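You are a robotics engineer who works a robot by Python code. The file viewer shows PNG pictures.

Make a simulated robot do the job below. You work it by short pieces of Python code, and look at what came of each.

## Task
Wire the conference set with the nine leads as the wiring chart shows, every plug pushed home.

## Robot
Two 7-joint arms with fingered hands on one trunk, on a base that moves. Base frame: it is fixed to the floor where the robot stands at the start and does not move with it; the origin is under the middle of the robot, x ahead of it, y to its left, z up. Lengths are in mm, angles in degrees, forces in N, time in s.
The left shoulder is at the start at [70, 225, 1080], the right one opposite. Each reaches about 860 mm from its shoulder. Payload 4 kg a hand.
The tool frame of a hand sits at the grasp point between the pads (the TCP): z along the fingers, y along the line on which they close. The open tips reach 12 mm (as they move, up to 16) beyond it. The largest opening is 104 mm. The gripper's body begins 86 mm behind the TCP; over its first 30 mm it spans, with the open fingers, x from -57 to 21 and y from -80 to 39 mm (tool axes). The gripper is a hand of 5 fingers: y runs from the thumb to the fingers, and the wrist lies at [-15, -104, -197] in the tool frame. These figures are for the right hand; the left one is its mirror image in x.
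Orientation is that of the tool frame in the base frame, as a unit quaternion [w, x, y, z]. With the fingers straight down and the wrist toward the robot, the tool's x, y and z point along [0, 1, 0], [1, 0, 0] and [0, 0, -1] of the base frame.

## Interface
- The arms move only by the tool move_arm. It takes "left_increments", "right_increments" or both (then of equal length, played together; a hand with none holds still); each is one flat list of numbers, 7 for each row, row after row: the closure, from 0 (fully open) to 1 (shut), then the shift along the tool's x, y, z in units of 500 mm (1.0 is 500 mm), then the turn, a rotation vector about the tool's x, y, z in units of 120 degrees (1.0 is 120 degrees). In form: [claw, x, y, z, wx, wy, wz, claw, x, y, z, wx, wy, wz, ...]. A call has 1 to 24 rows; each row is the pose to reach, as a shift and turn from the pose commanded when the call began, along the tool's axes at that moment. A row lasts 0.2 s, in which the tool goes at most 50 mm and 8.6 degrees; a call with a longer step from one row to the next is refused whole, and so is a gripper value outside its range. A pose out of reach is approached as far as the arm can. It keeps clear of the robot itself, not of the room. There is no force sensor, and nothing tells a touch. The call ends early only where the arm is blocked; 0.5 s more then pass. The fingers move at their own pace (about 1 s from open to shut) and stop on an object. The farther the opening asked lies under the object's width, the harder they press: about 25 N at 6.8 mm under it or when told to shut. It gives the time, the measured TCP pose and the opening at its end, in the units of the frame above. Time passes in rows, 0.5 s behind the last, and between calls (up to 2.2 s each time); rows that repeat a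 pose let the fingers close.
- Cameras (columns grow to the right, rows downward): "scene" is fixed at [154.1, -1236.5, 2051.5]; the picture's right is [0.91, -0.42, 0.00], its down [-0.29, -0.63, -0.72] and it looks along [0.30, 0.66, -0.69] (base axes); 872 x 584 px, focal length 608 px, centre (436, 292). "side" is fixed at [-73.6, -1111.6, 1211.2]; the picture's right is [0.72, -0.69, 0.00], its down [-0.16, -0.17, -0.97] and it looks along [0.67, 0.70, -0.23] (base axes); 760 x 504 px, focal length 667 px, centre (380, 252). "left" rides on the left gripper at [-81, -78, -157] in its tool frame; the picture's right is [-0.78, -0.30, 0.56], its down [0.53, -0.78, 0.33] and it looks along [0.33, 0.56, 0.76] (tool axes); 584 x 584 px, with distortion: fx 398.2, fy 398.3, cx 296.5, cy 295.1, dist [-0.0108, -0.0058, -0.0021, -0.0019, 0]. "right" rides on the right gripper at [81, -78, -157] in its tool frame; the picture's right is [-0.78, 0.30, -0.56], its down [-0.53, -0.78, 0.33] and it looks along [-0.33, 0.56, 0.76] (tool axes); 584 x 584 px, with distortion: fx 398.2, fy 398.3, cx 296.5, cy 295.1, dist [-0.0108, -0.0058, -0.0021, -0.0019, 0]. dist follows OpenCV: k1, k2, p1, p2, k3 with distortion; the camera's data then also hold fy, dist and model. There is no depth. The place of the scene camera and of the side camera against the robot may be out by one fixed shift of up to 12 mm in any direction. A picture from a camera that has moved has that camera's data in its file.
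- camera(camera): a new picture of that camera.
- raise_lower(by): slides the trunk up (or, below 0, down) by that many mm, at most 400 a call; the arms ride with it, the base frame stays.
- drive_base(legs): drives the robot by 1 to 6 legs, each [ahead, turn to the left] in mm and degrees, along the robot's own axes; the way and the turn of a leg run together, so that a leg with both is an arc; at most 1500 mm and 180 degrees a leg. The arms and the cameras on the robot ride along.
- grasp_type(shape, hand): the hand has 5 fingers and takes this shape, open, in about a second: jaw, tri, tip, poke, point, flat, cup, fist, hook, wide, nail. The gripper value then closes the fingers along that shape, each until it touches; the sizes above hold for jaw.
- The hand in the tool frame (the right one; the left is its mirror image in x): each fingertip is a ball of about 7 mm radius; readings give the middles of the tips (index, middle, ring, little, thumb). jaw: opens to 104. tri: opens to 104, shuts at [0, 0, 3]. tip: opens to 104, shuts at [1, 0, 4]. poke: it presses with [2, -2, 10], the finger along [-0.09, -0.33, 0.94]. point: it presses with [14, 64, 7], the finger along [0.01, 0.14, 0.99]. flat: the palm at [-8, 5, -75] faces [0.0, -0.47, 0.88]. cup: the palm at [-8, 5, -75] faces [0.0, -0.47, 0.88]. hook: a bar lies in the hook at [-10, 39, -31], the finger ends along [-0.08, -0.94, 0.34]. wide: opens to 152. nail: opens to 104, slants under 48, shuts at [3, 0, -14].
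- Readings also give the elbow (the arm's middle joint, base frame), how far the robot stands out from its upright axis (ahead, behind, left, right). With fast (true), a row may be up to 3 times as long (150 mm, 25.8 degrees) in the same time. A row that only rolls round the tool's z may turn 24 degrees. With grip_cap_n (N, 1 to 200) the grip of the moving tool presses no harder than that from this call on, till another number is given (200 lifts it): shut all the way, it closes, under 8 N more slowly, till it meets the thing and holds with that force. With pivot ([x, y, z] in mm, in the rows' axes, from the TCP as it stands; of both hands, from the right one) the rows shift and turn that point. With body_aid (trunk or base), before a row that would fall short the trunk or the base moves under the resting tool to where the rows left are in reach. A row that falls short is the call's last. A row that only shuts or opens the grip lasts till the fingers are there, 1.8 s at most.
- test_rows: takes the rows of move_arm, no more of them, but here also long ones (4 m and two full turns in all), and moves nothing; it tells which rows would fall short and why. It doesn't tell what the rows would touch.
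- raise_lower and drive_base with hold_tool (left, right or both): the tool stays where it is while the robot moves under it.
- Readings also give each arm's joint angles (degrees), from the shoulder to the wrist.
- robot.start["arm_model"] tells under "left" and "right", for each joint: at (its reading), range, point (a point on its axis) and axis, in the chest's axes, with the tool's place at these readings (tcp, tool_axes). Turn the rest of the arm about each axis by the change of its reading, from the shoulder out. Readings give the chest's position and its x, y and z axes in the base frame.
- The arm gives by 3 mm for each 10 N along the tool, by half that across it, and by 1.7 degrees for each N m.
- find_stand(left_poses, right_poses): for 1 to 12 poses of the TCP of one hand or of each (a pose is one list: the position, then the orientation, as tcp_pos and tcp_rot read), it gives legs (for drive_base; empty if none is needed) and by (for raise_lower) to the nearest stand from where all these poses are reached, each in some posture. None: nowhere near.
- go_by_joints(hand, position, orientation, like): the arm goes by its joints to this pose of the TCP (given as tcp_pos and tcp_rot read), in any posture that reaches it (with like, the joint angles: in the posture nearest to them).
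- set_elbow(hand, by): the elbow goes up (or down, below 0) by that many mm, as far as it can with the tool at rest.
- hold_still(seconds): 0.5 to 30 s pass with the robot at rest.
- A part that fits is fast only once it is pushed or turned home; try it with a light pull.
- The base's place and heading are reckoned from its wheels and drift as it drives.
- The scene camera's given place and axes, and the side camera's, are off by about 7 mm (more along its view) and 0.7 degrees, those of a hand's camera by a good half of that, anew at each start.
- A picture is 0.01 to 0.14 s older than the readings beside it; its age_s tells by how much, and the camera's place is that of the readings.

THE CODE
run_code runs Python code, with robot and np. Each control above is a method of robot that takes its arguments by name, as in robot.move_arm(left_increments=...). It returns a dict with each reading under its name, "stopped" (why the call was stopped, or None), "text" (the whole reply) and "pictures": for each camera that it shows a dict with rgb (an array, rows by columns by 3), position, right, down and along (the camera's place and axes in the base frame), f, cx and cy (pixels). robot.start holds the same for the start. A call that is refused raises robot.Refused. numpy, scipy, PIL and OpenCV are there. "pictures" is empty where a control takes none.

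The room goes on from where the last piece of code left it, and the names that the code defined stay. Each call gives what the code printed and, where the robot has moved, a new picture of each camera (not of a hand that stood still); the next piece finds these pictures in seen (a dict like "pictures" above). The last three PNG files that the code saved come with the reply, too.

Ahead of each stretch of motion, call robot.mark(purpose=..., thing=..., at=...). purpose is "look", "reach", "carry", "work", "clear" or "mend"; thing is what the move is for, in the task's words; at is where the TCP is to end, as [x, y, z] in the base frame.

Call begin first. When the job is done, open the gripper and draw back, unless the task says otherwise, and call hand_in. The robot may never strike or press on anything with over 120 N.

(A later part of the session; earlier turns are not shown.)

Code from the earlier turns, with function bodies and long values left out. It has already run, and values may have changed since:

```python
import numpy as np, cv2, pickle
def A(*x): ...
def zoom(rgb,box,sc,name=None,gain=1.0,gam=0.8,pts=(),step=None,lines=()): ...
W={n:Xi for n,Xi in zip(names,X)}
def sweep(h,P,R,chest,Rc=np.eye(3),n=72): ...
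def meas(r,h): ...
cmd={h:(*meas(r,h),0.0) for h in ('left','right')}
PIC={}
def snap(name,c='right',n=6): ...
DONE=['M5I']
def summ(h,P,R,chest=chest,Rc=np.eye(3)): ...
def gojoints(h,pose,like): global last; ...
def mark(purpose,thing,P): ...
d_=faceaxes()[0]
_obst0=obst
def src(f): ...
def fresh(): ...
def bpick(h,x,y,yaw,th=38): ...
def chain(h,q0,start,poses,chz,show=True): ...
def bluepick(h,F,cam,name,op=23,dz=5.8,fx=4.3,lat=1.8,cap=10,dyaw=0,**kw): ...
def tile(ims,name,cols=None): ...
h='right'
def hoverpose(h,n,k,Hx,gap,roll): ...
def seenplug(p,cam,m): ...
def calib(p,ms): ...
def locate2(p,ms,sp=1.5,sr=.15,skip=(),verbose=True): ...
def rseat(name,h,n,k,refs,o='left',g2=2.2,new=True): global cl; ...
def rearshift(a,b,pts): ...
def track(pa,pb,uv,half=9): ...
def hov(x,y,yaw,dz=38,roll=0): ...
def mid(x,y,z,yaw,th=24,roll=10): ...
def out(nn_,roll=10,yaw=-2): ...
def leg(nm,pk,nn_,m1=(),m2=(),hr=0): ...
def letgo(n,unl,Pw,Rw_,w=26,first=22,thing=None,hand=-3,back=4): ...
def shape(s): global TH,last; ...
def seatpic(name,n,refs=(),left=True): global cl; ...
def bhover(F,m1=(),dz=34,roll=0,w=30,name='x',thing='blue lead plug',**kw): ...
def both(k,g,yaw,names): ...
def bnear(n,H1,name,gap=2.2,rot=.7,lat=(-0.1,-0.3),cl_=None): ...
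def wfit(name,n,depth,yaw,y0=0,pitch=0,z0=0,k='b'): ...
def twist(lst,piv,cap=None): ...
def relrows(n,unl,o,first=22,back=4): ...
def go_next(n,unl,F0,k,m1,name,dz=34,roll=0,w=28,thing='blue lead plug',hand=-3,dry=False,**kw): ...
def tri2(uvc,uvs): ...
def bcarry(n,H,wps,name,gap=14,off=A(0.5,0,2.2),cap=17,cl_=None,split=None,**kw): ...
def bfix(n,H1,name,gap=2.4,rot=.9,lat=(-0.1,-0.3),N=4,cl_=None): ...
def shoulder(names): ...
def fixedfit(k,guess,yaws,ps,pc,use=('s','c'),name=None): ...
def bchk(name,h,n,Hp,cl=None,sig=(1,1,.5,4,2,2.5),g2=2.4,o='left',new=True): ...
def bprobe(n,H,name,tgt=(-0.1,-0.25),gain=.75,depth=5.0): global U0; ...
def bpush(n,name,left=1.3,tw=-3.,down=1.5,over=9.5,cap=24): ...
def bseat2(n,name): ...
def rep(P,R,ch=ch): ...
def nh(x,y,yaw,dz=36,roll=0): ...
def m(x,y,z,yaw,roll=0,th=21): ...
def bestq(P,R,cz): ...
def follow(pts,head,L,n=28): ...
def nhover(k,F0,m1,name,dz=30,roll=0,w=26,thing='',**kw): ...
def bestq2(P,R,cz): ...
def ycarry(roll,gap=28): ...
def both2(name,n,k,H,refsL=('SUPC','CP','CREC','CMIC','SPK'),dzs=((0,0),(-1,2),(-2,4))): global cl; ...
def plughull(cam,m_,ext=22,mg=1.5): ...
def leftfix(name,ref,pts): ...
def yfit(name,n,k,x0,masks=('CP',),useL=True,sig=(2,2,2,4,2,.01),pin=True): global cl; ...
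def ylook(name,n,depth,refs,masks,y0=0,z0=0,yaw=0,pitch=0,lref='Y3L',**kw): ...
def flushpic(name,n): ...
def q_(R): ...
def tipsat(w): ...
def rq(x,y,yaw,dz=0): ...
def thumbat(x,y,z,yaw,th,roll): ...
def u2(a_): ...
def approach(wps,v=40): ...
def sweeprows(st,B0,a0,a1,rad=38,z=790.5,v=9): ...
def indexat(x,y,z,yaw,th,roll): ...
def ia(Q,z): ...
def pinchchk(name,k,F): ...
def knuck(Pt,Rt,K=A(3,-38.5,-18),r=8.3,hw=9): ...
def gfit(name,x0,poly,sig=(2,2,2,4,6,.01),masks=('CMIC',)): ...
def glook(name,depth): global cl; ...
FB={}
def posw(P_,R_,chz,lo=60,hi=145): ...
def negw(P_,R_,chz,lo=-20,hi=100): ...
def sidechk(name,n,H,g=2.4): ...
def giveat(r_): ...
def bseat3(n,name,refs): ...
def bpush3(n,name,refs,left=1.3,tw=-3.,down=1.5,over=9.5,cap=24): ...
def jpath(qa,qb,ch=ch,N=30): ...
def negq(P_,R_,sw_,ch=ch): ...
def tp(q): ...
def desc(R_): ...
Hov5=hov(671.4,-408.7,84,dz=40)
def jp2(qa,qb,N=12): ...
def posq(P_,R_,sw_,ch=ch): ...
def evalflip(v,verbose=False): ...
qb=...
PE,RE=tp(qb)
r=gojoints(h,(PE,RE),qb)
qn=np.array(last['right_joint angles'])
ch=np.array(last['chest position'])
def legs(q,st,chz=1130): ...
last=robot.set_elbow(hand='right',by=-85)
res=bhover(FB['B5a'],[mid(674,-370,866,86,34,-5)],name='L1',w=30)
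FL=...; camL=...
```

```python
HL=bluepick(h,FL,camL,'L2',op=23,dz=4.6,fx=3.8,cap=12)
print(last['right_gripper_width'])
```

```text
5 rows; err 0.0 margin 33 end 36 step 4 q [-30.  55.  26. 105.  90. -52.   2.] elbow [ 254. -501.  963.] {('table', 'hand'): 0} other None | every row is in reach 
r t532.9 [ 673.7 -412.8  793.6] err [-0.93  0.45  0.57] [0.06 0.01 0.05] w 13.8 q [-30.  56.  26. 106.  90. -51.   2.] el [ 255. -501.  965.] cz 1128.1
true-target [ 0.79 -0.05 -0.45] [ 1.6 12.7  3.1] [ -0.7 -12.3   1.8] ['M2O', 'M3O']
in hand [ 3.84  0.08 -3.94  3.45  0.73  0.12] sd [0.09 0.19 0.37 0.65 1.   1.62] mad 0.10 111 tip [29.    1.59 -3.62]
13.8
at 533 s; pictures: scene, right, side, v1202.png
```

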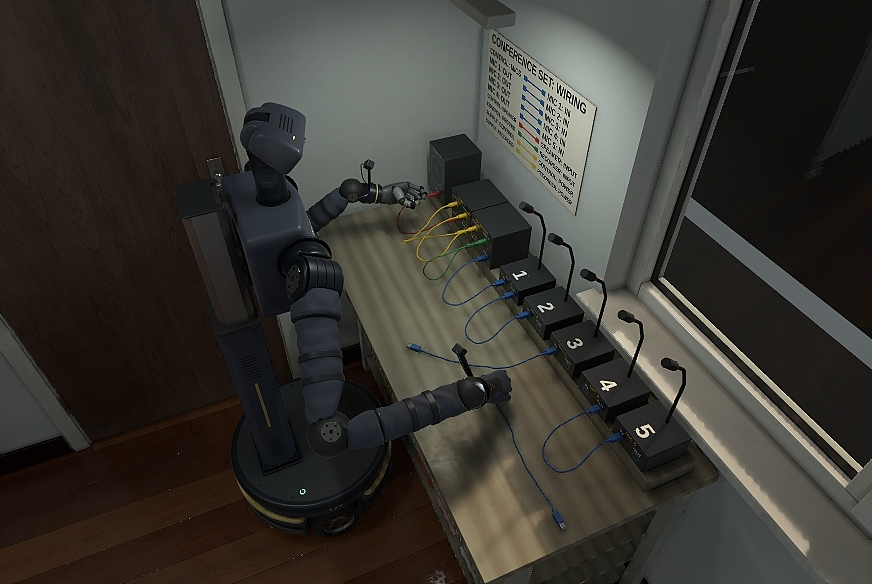

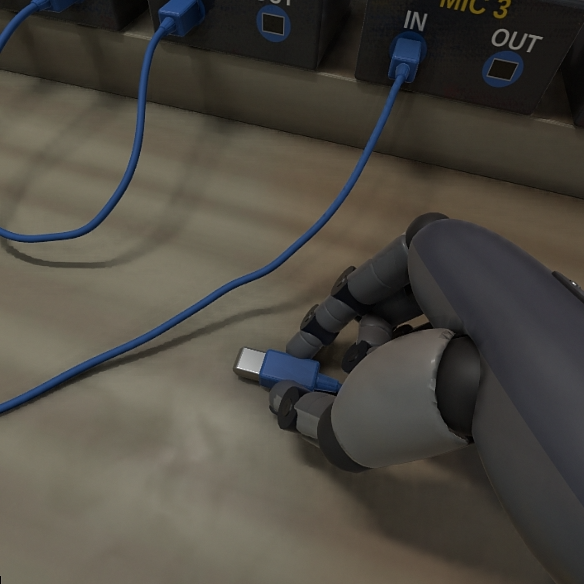

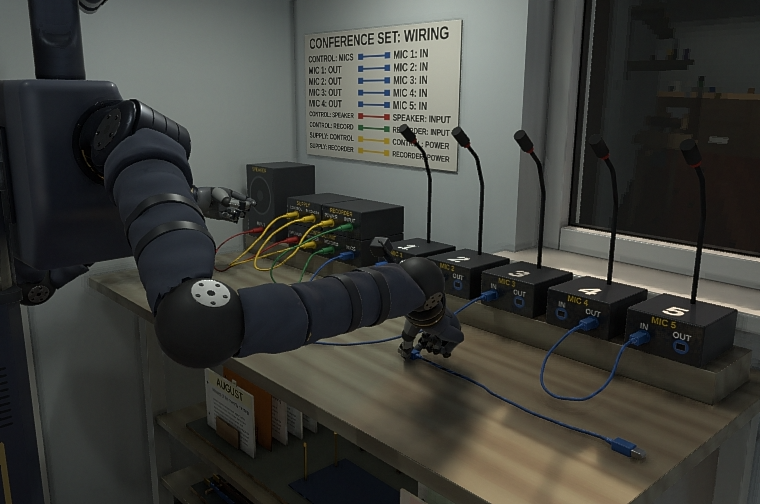

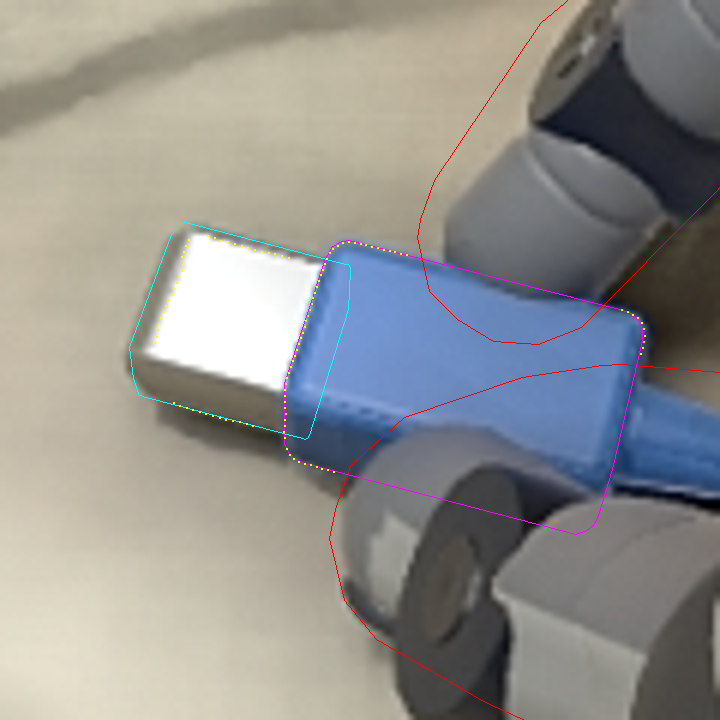

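```python
n='M3O'
HL1=bcarry(n,HL,[mid(698,-440,858,58,31,3),mid(765,-484,874,15,31,3)],'L3',cap=18)
```

```text
19 rows; err 0.0 margin 18 end 20 step 13 q [ 23.  51. -19. 104.  10. -97. 120.] elbow [ 429. -478.  941.] {('table', 'hand'): 6, ('mics', 'hand'): 7, ('plinth', 'hand'): 18, ('gooseneck', 'hand'): 42} other None | every row is in reach 
r t537.1 [ 816.8 -484.6  856.2] err [-0.32 -0.33 -0.63] [-0.14  0.18 -0.11] w 11.1 q [ 22.  49. -17. 104.   8. -98. 118.] el [ 430. -467.  932.] cz 1126.9
  fix [ 0.94 -1.64 -0.23 -0.04  0.01  0.17] {'M3O': [-0.1, -0.1], 'M4I': [0.0, 0.2], '*M4O': [0.1, 0.0], '*M3I': [0.0, 0.1]}
in hand [ 5.05  0.09 -3.88  2.35  2.1   0.31] sd [0.12 0.25 0.47 0.84 1.22 1.71] mad 0.04 58 tip [30.21  1.13 -2.95]
  true-cmd [-1.7  -0.23 -0.75] load [-1.73 -0.53  0.54] 
  TIP M3O [-15.63  -0.68  -2.27] ang [-0.98  1.48  0.2 ]
[2.0, 11.3, 3.4] [1.9, -11.3, 2.9]
at 537 s; pictures: scene, right, side, v1203.png
```

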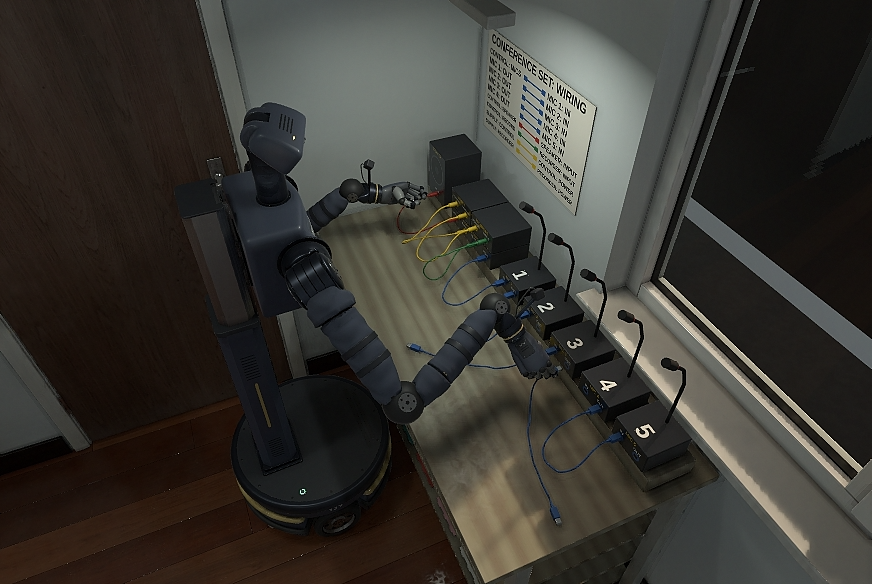

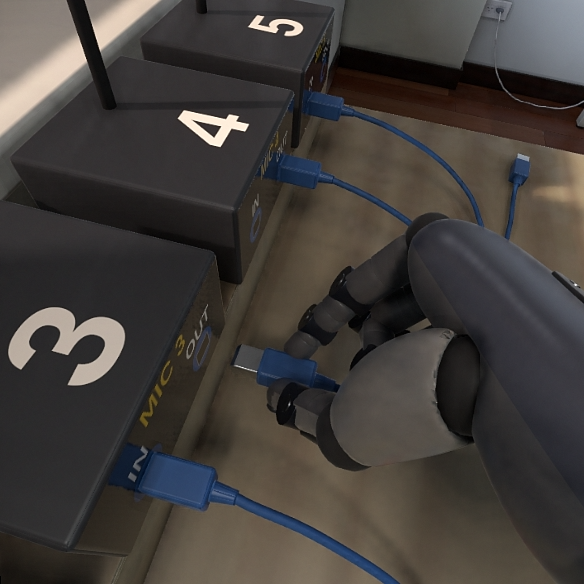

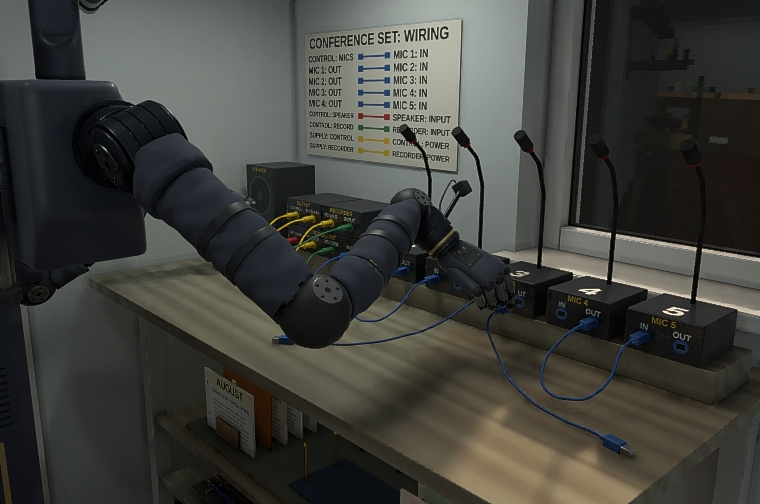

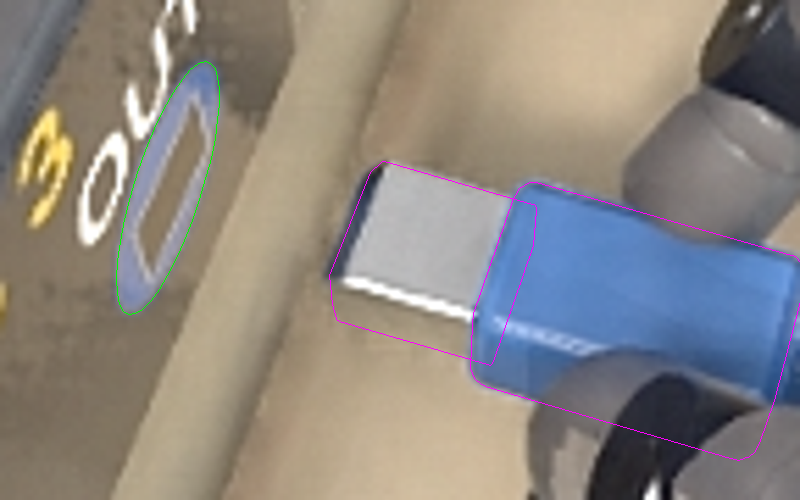

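```python
calib(PIC['L3'],['M3I','M4O','M5I'])
HL2=bnear(n,HL1,'L4',gap=2.6,rot=.6)
pc=sidechk('L4s',n,HL2)
```

```text
seat M3I [-0.03  0.06 -0.  ] mad 0.05
  seat M4O [-0.56  0.64 -0.  ] mad 0.20
  seat M5I [-0.84  0.9  -0.  ] mad 0.19
r t538.0 [ 831.  -484.9  859.5] err [ 0.81 -0.53  0.23] [ 0.26 -0.11  0.01] w 11.1 q [ 26.  48. -18. 102.   8. -97. 116.] el [ 442. -464.  933.] cz 1126.9
  fix [ 0.05 -1.11  0.23 -0.06  0.01 -0.04] {'M3O': [-0.3, -0.4], '*M4O': [0.0, 0.1], '*M3I': [0.1, 0.1]}
in hand [ 5.13  0.11 -3.87  2.36  2.8   0.32] sd [0.12 0.25 0.47 0.83 1.16 1.72] mad 0.04 58 tip [30.28  1.15 -2.64]
  true-cmd [-0.48 -0.5  -0.35] load [-1.73 -0.53 -0.03] 
  TIP M3O [-1.28 -0.38  0.68] ang [-0.5   1.82  0.53]
[2.0, 11.3, 3.4] [1.9, -11.3, 2.9]
at 538 s; pictures: scene, right, side, v1204.png, v1205.png
```

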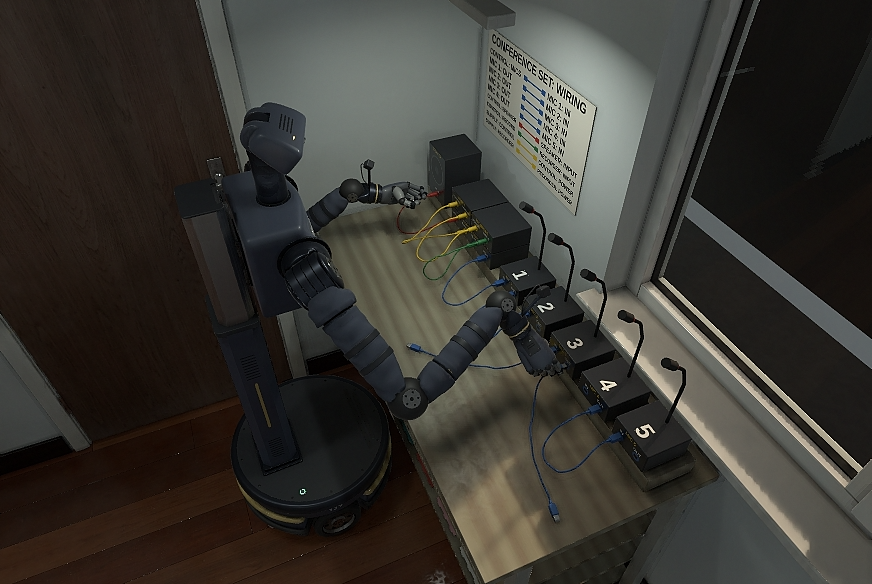

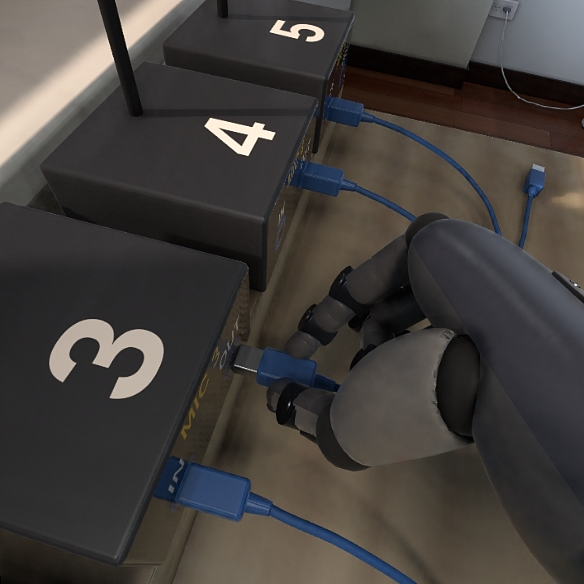

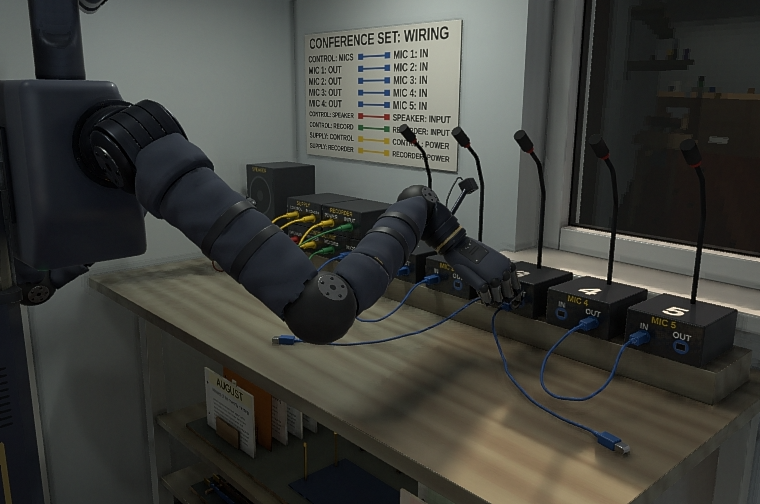

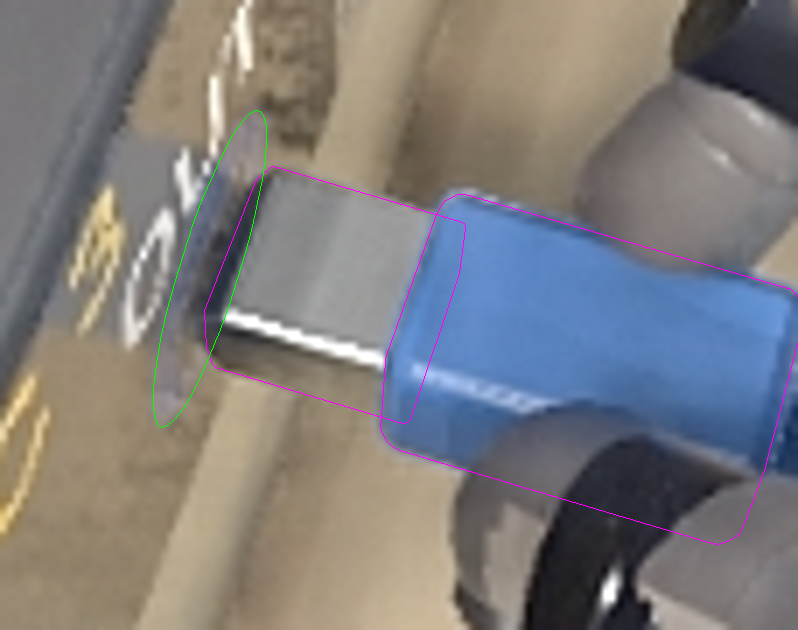

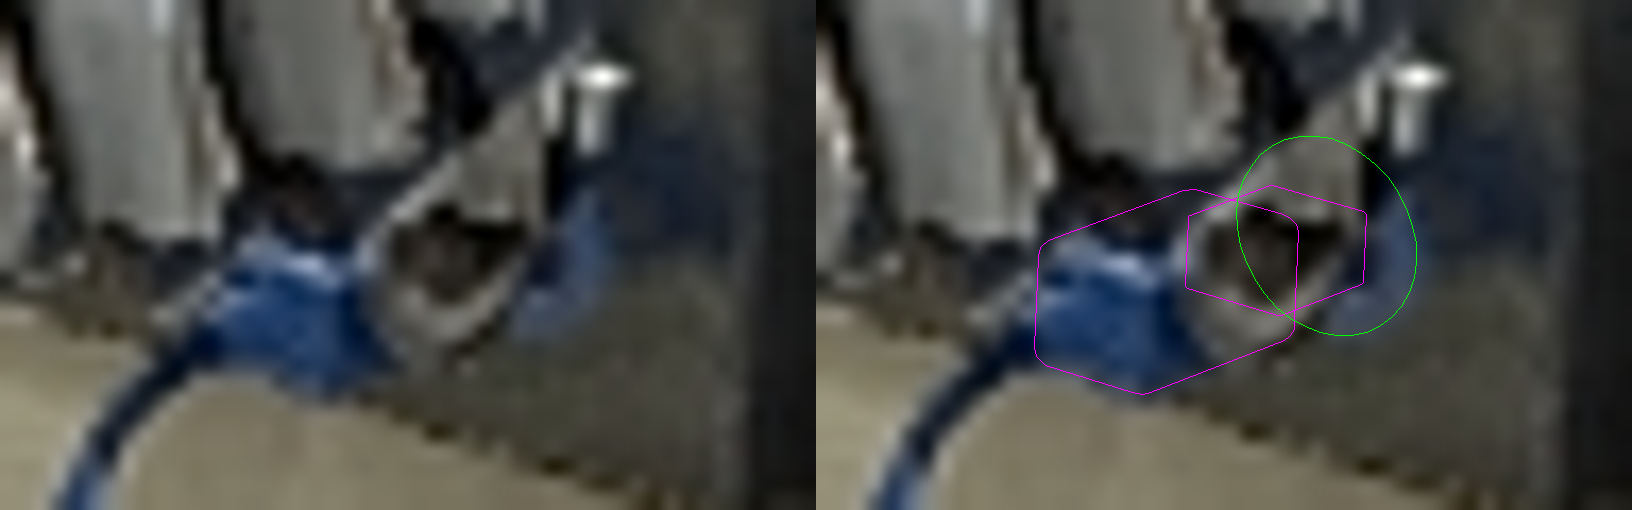

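```python
HL3=bprobe(n,HL2,'L5',gain=.65)
wfit('L5',n,3,0,0);
```

```text
r t538.9 [ 835.6 -484.   858.8] err [-0.89  0.16  0.24] [ 0.18 -0.11 -0.13] w 11.1 q [ 26.  47. -18. 100.   7. -97. 115.] el [ 446. -464.  933.] cz 1126.8
  fix [ 0.14 -0.97  0.28 -0.01 -0.    0.04] {'*M4O': [0.0, 0.0], '*M3I': [-0.0, 0.0]}
in hand [ 4.61  0.08 -3.88  2.85  2.77  0.02] sd [0.11 0.24 0.46 0.83 1.11 1.64] mad 0.03 60 tip [29.75  1.33 -2.66]
  true-cmd [-2.37 -0.42 -0.03] load [-2.01 -3.39 -1.18] 
  TIP M3O [2.59 0.27 0.27] ang [-0.03  1.75  0.17]
[2.0, 11.3, 3.4] [0.9, -11.7, 2.0] (array([-1.  , -0.25, -0.08]), np.float64(0.200752345588417))
(array([2.51, 0.07, 0.26]), array([-0.44,  0.69,  0.04])) centre [-22.69   0.26  -0.04] mad 0.03
at 539 s; pictures: scene, right, side, v1206.png
```

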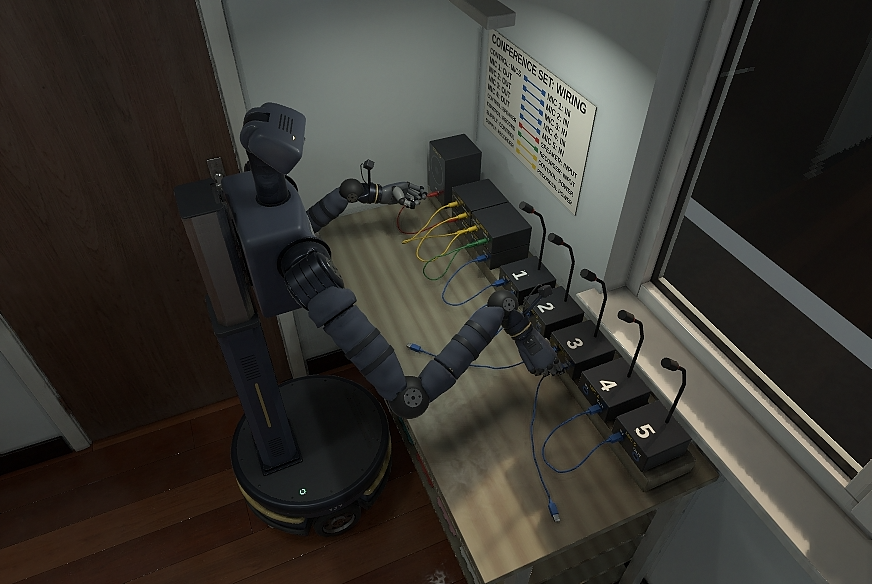

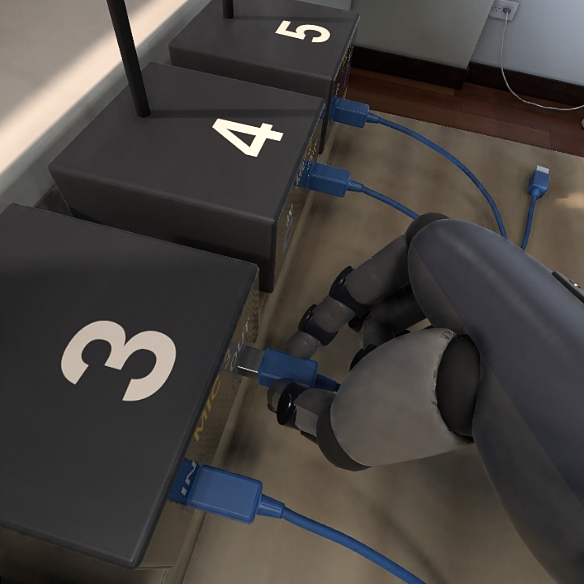

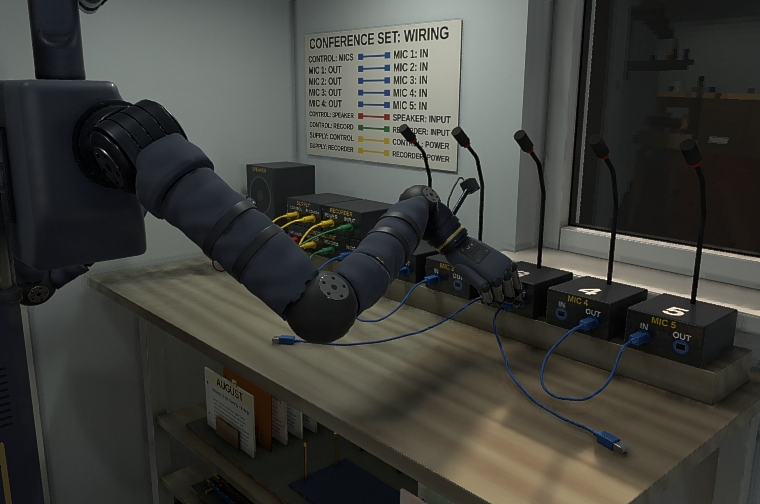

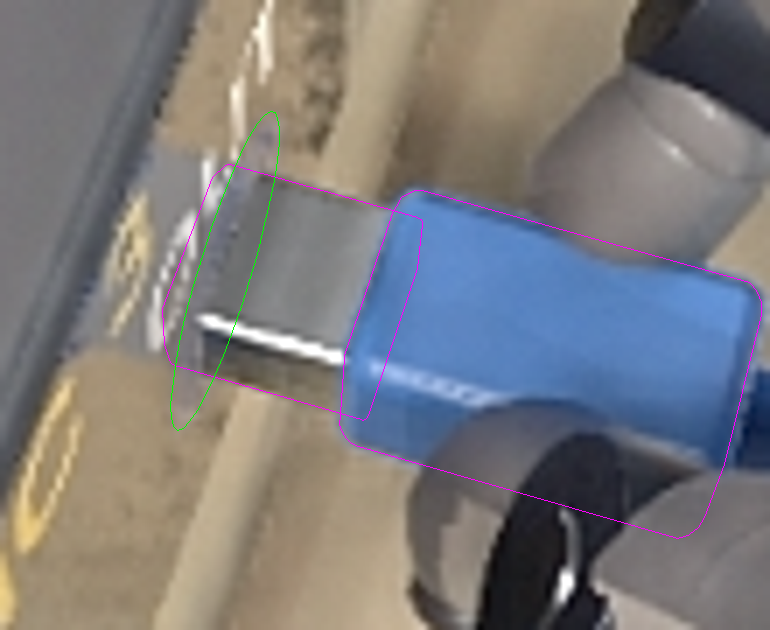

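```python
bpush3(n,'L6',['M3I','M4O','M5I'],left=1.9,tw=-3.,down=.9,over=8.5);
```

```text
r t540.5 [ 847.8 -483.7  860.2] err [-4.74 -1.09  2.54] [-0.01  0.09 -0.28] w 11.1 q [ 31.  44. -20.  96.   4. -99. 116.] el [ 466. -450.  926.] cz 1126.8
  fix [-0.1  -0.36 -0.09  0.05 -0.   -0.1 ] {'*M3I': [0.0, 0.0], '*M4O': [-0.1, 0.0], '*M5I': [0.1, -0.1]}
  true-cmd [-5.98 -1.2   1.72] cmd [-8.76  2.85  2.58] U0 [-17.27   0.65   3.58] load [ -2.87 -13.7   -3.47] pinch [-13.22   0.12   2.16] [1.7, 12.6, 3.2] [-1.0, -9.9, 2.2]
(array([12.25,  0.04,  0.08]), array([-2.23,  0.16, -0.08])) centre [-12.94   1.02   0.01] mad 0.04
at 540 s; pictures: scene, right, side, v1207.png
```

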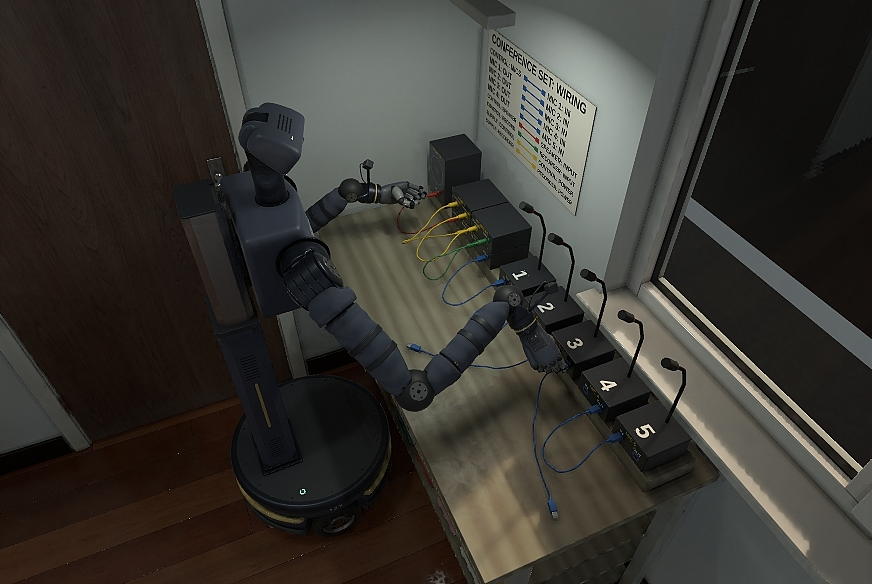

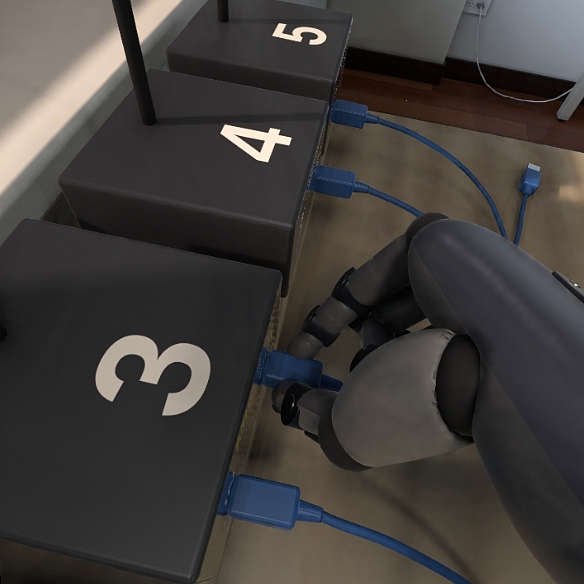

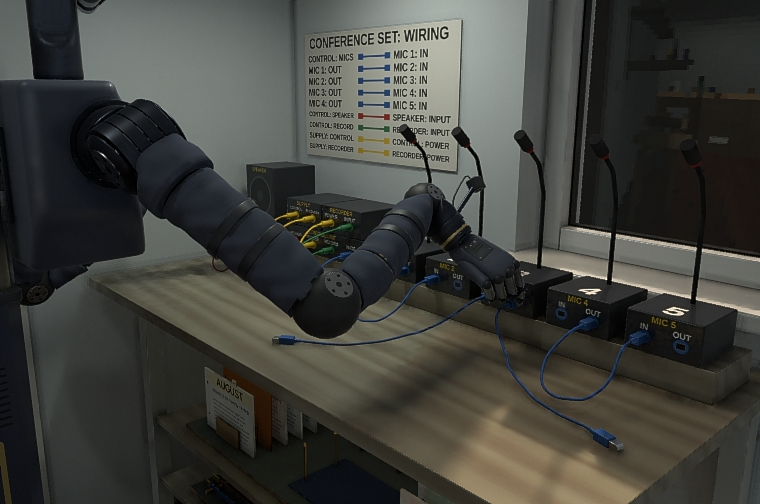

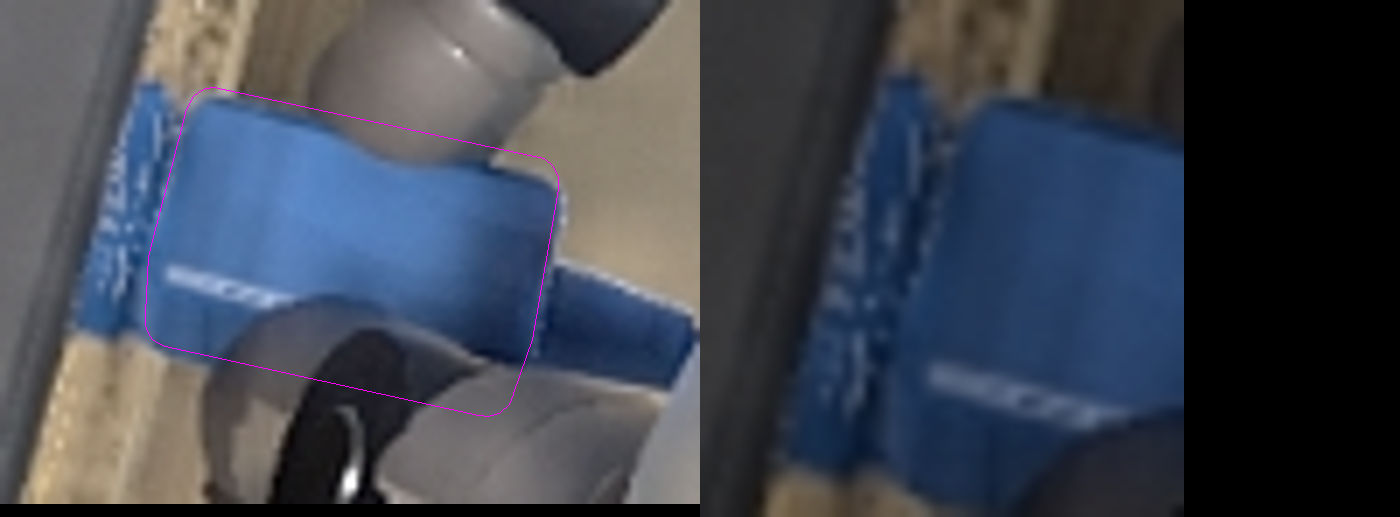

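```python
twist([(.4,-.5,0,1.0),(1.0,-.8,0,1.8),(1.5,-.8,-.1,1.8)],cmd[h][0]+d_*2,cap=25)
bseat3(n,'L7',['M3I','M4O','M5I']);
```

```text
r t541.5 [ 848.  -484.2  861.1] err [-6.01 -0.68  3.54] [-0.16  0.24 -0.22] w 10.7 q [ 30.  45. -20.  96.   6. -97. 114.] el [ 465. -450.  928.] cz 1126.7
  fix [-0.4   0.45  0.88 -0.04  0.   -0.12] {'*M3I': [0.0, -0.0], '*M5I': [-0.1, 0.0]}
  true-cmd [-7.1  -0.97  1.37] cmd [-7.26  1.99  2.48] U0 [-17.27   0.65   3.58] load [ -3.73 -13.71  -0.03] pinch [-13.1   -0.29   1.24] [0.7, 12.3, 3.7] [-1.0, -9.9, 2.2]
(array([12.61,  0.2 , -0.01]), array([ 0.18,  0.06, -0.03])) centre [-12.59   0.12  -0.03] mad 0.04
at 542 s; pictures: scene, side, v1208.png
```

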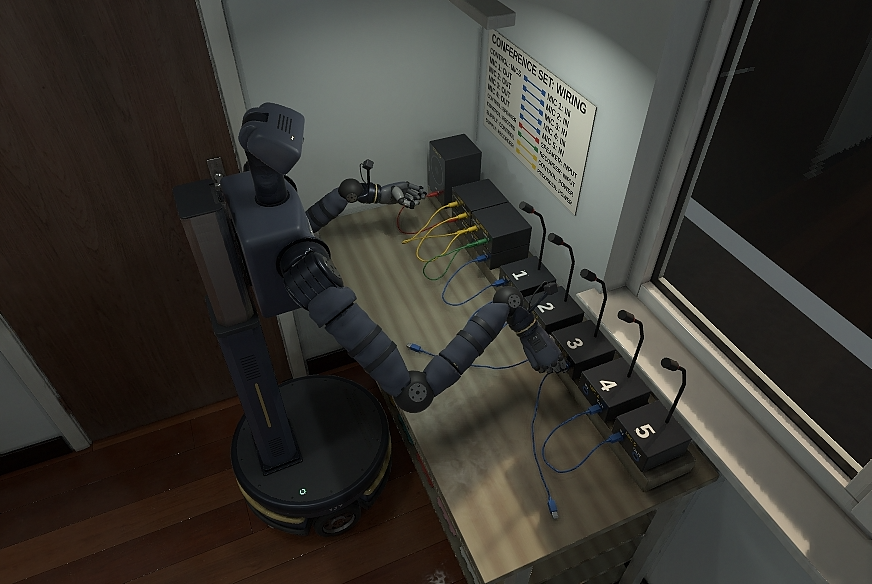

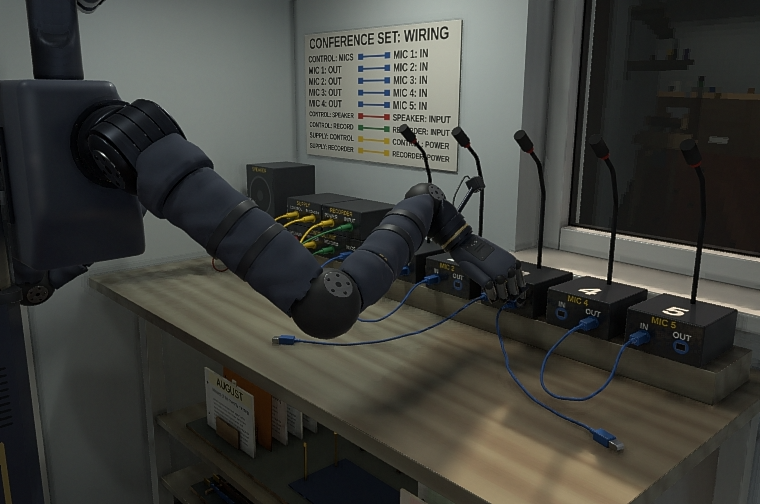

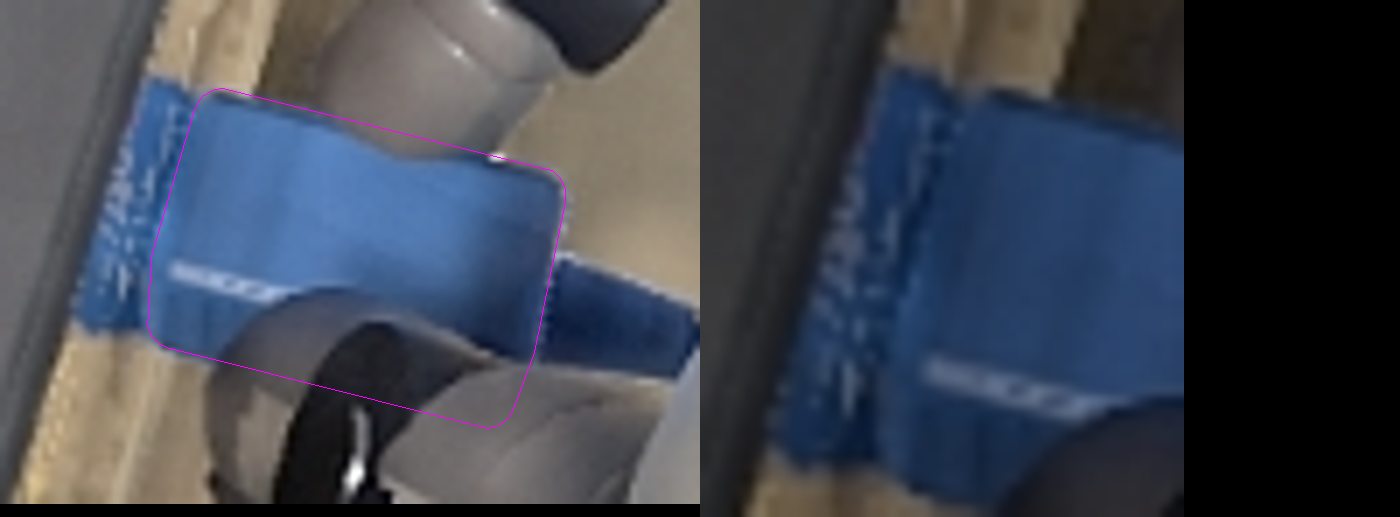

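```python
DONE.append('M3O')
p=snap('L8',h,12); cam=locate2(p,['M3I','M4O','M5I'],skip=[n]); ims=[]
for m_,sc in (('M3I',10),('M4O',17),('M5I',22)):
    c0=cam.proj(W[m_]-d_*6); hw=240/sc; ims.append(zoom(p['rgb'],(c0[0]-hw,c0[1]-hw,c0[0]+hw,c0[1]+hw),sc,None,2.2))
tile(ims,fresh())
ps=snap('Ls','side',8); pc=snap('Lc','scene',8); g_=tri2((552,507),(604,437)); print(g_)
FB['B5b']=fixedfit('b',g_[0][:2],(-90,-100,-108),ps,pc)
x,y,_,yaw=FB['B5b']['x'][:4]
for chz in (1090,1110,1127): print(chz,summ(h,*bpick(h,x,y,yaw,32),A(258.6,1,chz)),'|',summ(h,*hov(x,y,yaw),A(258.6,1,chz)))
```

```text
fix [-0.4   0.45  0.89 -0.04  0.   -0.12] {'*M3I': [0.0, -0.0], '*M5I': [-0.1, 0.0]}
(array([ 649., -764.,  790.]), array([-0.4, -0.4,  0.3,  0.1]))
   [ 650.3 -763.   788.4 -105.6] mad 0.10
   [ 650.3 -763.2  788.4 -107. ] mad 0.10
   [ 650.3 -763.2  788.4 -107.8] mad 0.10
1090  | 
1110  | 
1127  |
at 542 s; pictures: v1209.png, v1210.png
```

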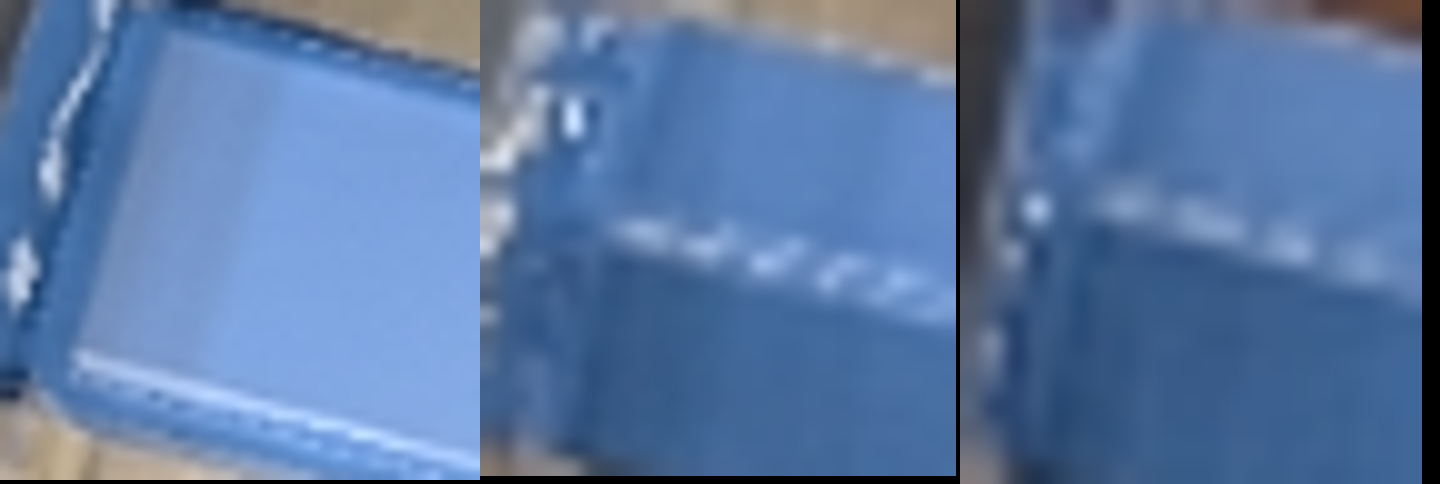

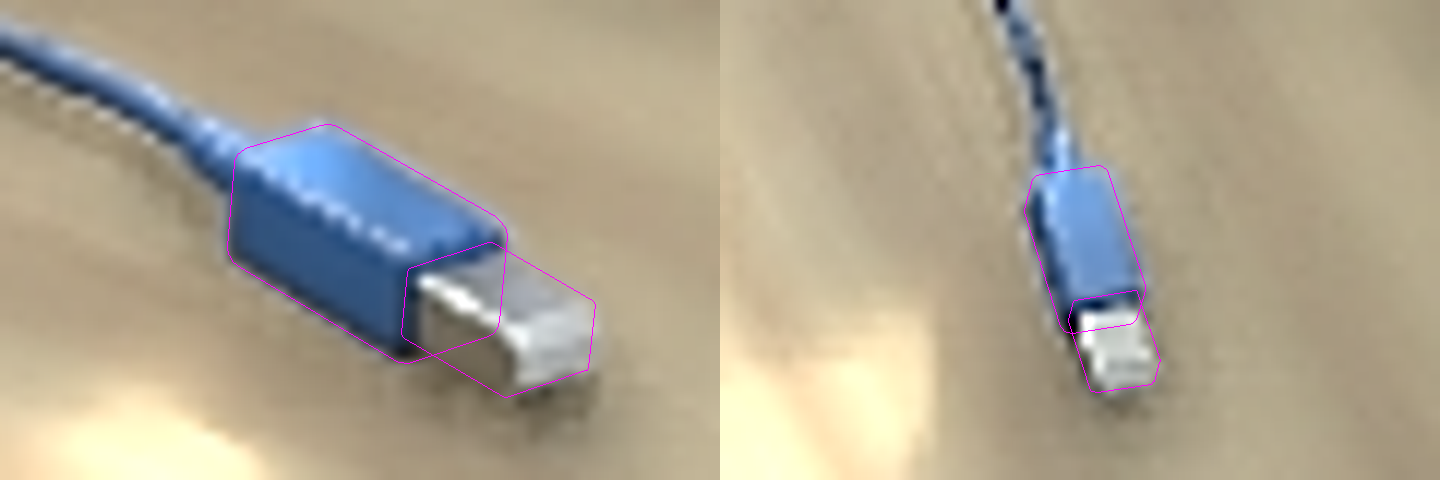

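```python
x,y,yaw=650.3,-763.1,-106.5
for th in (32,40,48,24):
  for chz in (1060,1095,1127):
    S_=[s for s in sweep(h,*bpick(h,x,y,yaw,th),A(258.6,1,chz)) if s[1][5]<0 and s[1][1]<90 and -30<=s[0]<=90]
    print(th,chz,'out of reach' if not S_ else [(int(s[0]),np.round(s[1]).astype(int).tolist(),round(s[3])) for s in S_ if s[0] in (0,50)])
for th in (32,42):
    P_,R_=bpick(h,x,y,yaw,th); print(robot.find_stand(right_poses=[[float(v) for v in P_]+q_(R_)])['text'])
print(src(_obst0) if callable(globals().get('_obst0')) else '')
```

```text
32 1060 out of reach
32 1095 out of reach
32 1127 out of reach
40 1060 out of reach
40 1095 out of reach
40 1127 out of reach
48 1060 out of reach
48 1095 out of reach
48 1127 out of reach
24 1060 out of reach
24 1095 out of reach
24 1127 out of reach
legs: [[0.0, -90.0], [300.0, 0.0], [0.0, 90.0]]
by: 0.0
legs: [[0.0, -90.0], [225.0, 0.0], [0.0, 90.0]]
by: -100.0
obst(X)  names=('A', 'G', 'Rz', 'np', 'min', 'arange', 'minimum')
at 542 s; pictures: scene, side
```

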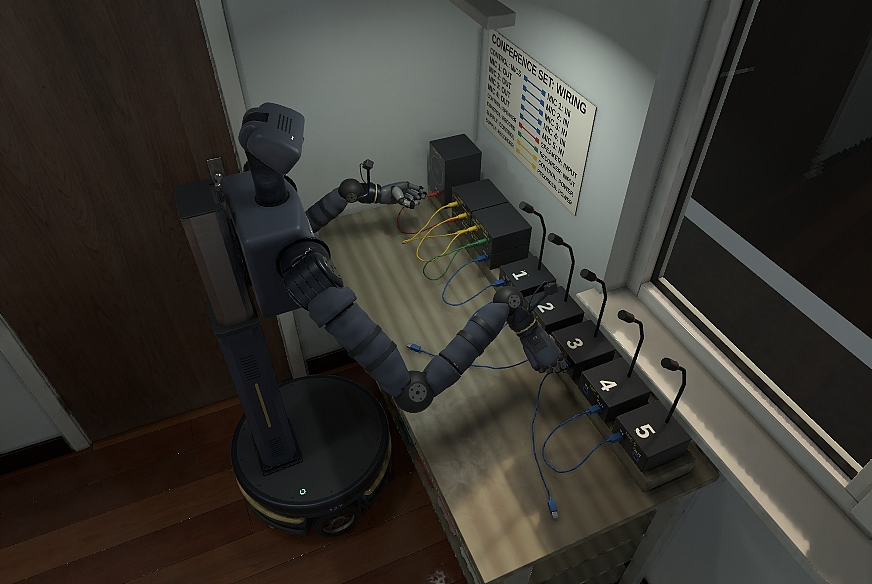

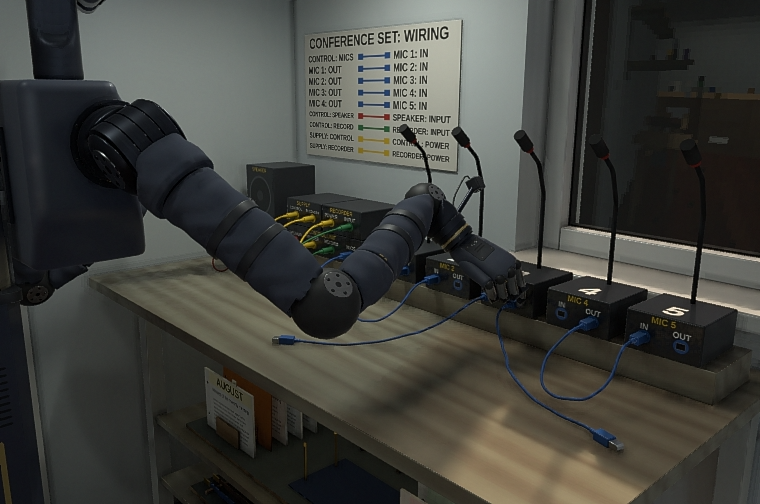

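```python
ch=np.array(last['chest position'])
for th in (32,38):
  for yaw in (-95,-88,-80,-72,-60):
    S_=[s for s in sweep(h,*bpick(h,658,-760,yaw,th),ch) if s[1][5]<0 and s[1][1]<90 and -30<=s[0]<=90]
    print(th,yaw,'out of reach' if not S_ else [(int(s[0]),np.round(s[1]).astype(int).tolist(),round(s[3])) for s in S_ if s[0] in (20,50,70)])
tile([zoom(pc['rgb'],(520,370,640,530),6,None,1.8,step=10),zoom(ps['rgb'],(490,300,660,460),6,None,1.8,step=10)],fresh())
```

```text
32 -95 [(20, [58, 42, 2, 17, -25, -99, 155], 15), (50, [59, 46, -29, 17, 5, -100, 159], 13), (70, [62, 48, -51, 17, 25, -99, 162], 10)]
32 -88 [(20, [45, 41, 10, 37, -27, -103, 146], 12), (50, [46, 50, -19, 37, 3, -105, 155], 10), (70, [51, 55, -42, 37, 24, -103, 162], 10)]
32 -80 [(20, [36, 39, 16, 49, -29, -102, 137], 13), (50, [35, 51, -11, 49, 2, -105, 150], 10), (70, [41, 58, -34, 49, 22, -103, 159], 12)]
32 -72 [(20, [30, 38, 20, 58, -29, -99, 130], 16), (50, [27, 52, -4, 58, 0, -103, 144], 12), (70, [31, 61, -26, 58, 20, -101, 154], 14)]
32 -60 [(20, [22, 36, 26, 69, -27, -94, 118], 21), (50, [16, 52, 5, 69, -1, -98, 135], 17), (70, [17, 63, -13, 69, 17, -96, 147], 19)]
38 -95 [(20, [51, 40, 5, 25, -30, -101, 158], 14), (50, [53, 46, -25, 25, 1, -102, 164], 8), (70, [57, 50, -47, 25, 21, -102, 169], 3)]
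38 -88 [(20, [41, 39, 12, 41, -32, -102, 149], 13), (50, [41, 49, -17, 41, -1, -105, 160], 10), (70, [47, 55, -40, 41, 19, -104, 167], 5)]
38 -80 [(20, [33, 37, 17, 53, -32, -100, 141], 15), (50, [32, 50, -9, 53, -3, -104, 154], 11), (70, [37, 58, -31, 53, 17, -103, 164], 8)]
38 -72 [(20, [26, 36, 21, 62, -32, -97, 133], 18), (50, [23, 50, -2, 62, -4, -102, 149], 13), (70, [27, 60, -23, 62, 15, -101, 159], 13)]
38 -60 [(20, [19, 34, 27, 72, -30, -90, 123], 25), (50, [12, 50, 7, 72, -5, -96, 140], 19), (70, [12, 61, -10, 72, 12, -95, 152], 20)]
at 542 s; pictures: v1211.png
```

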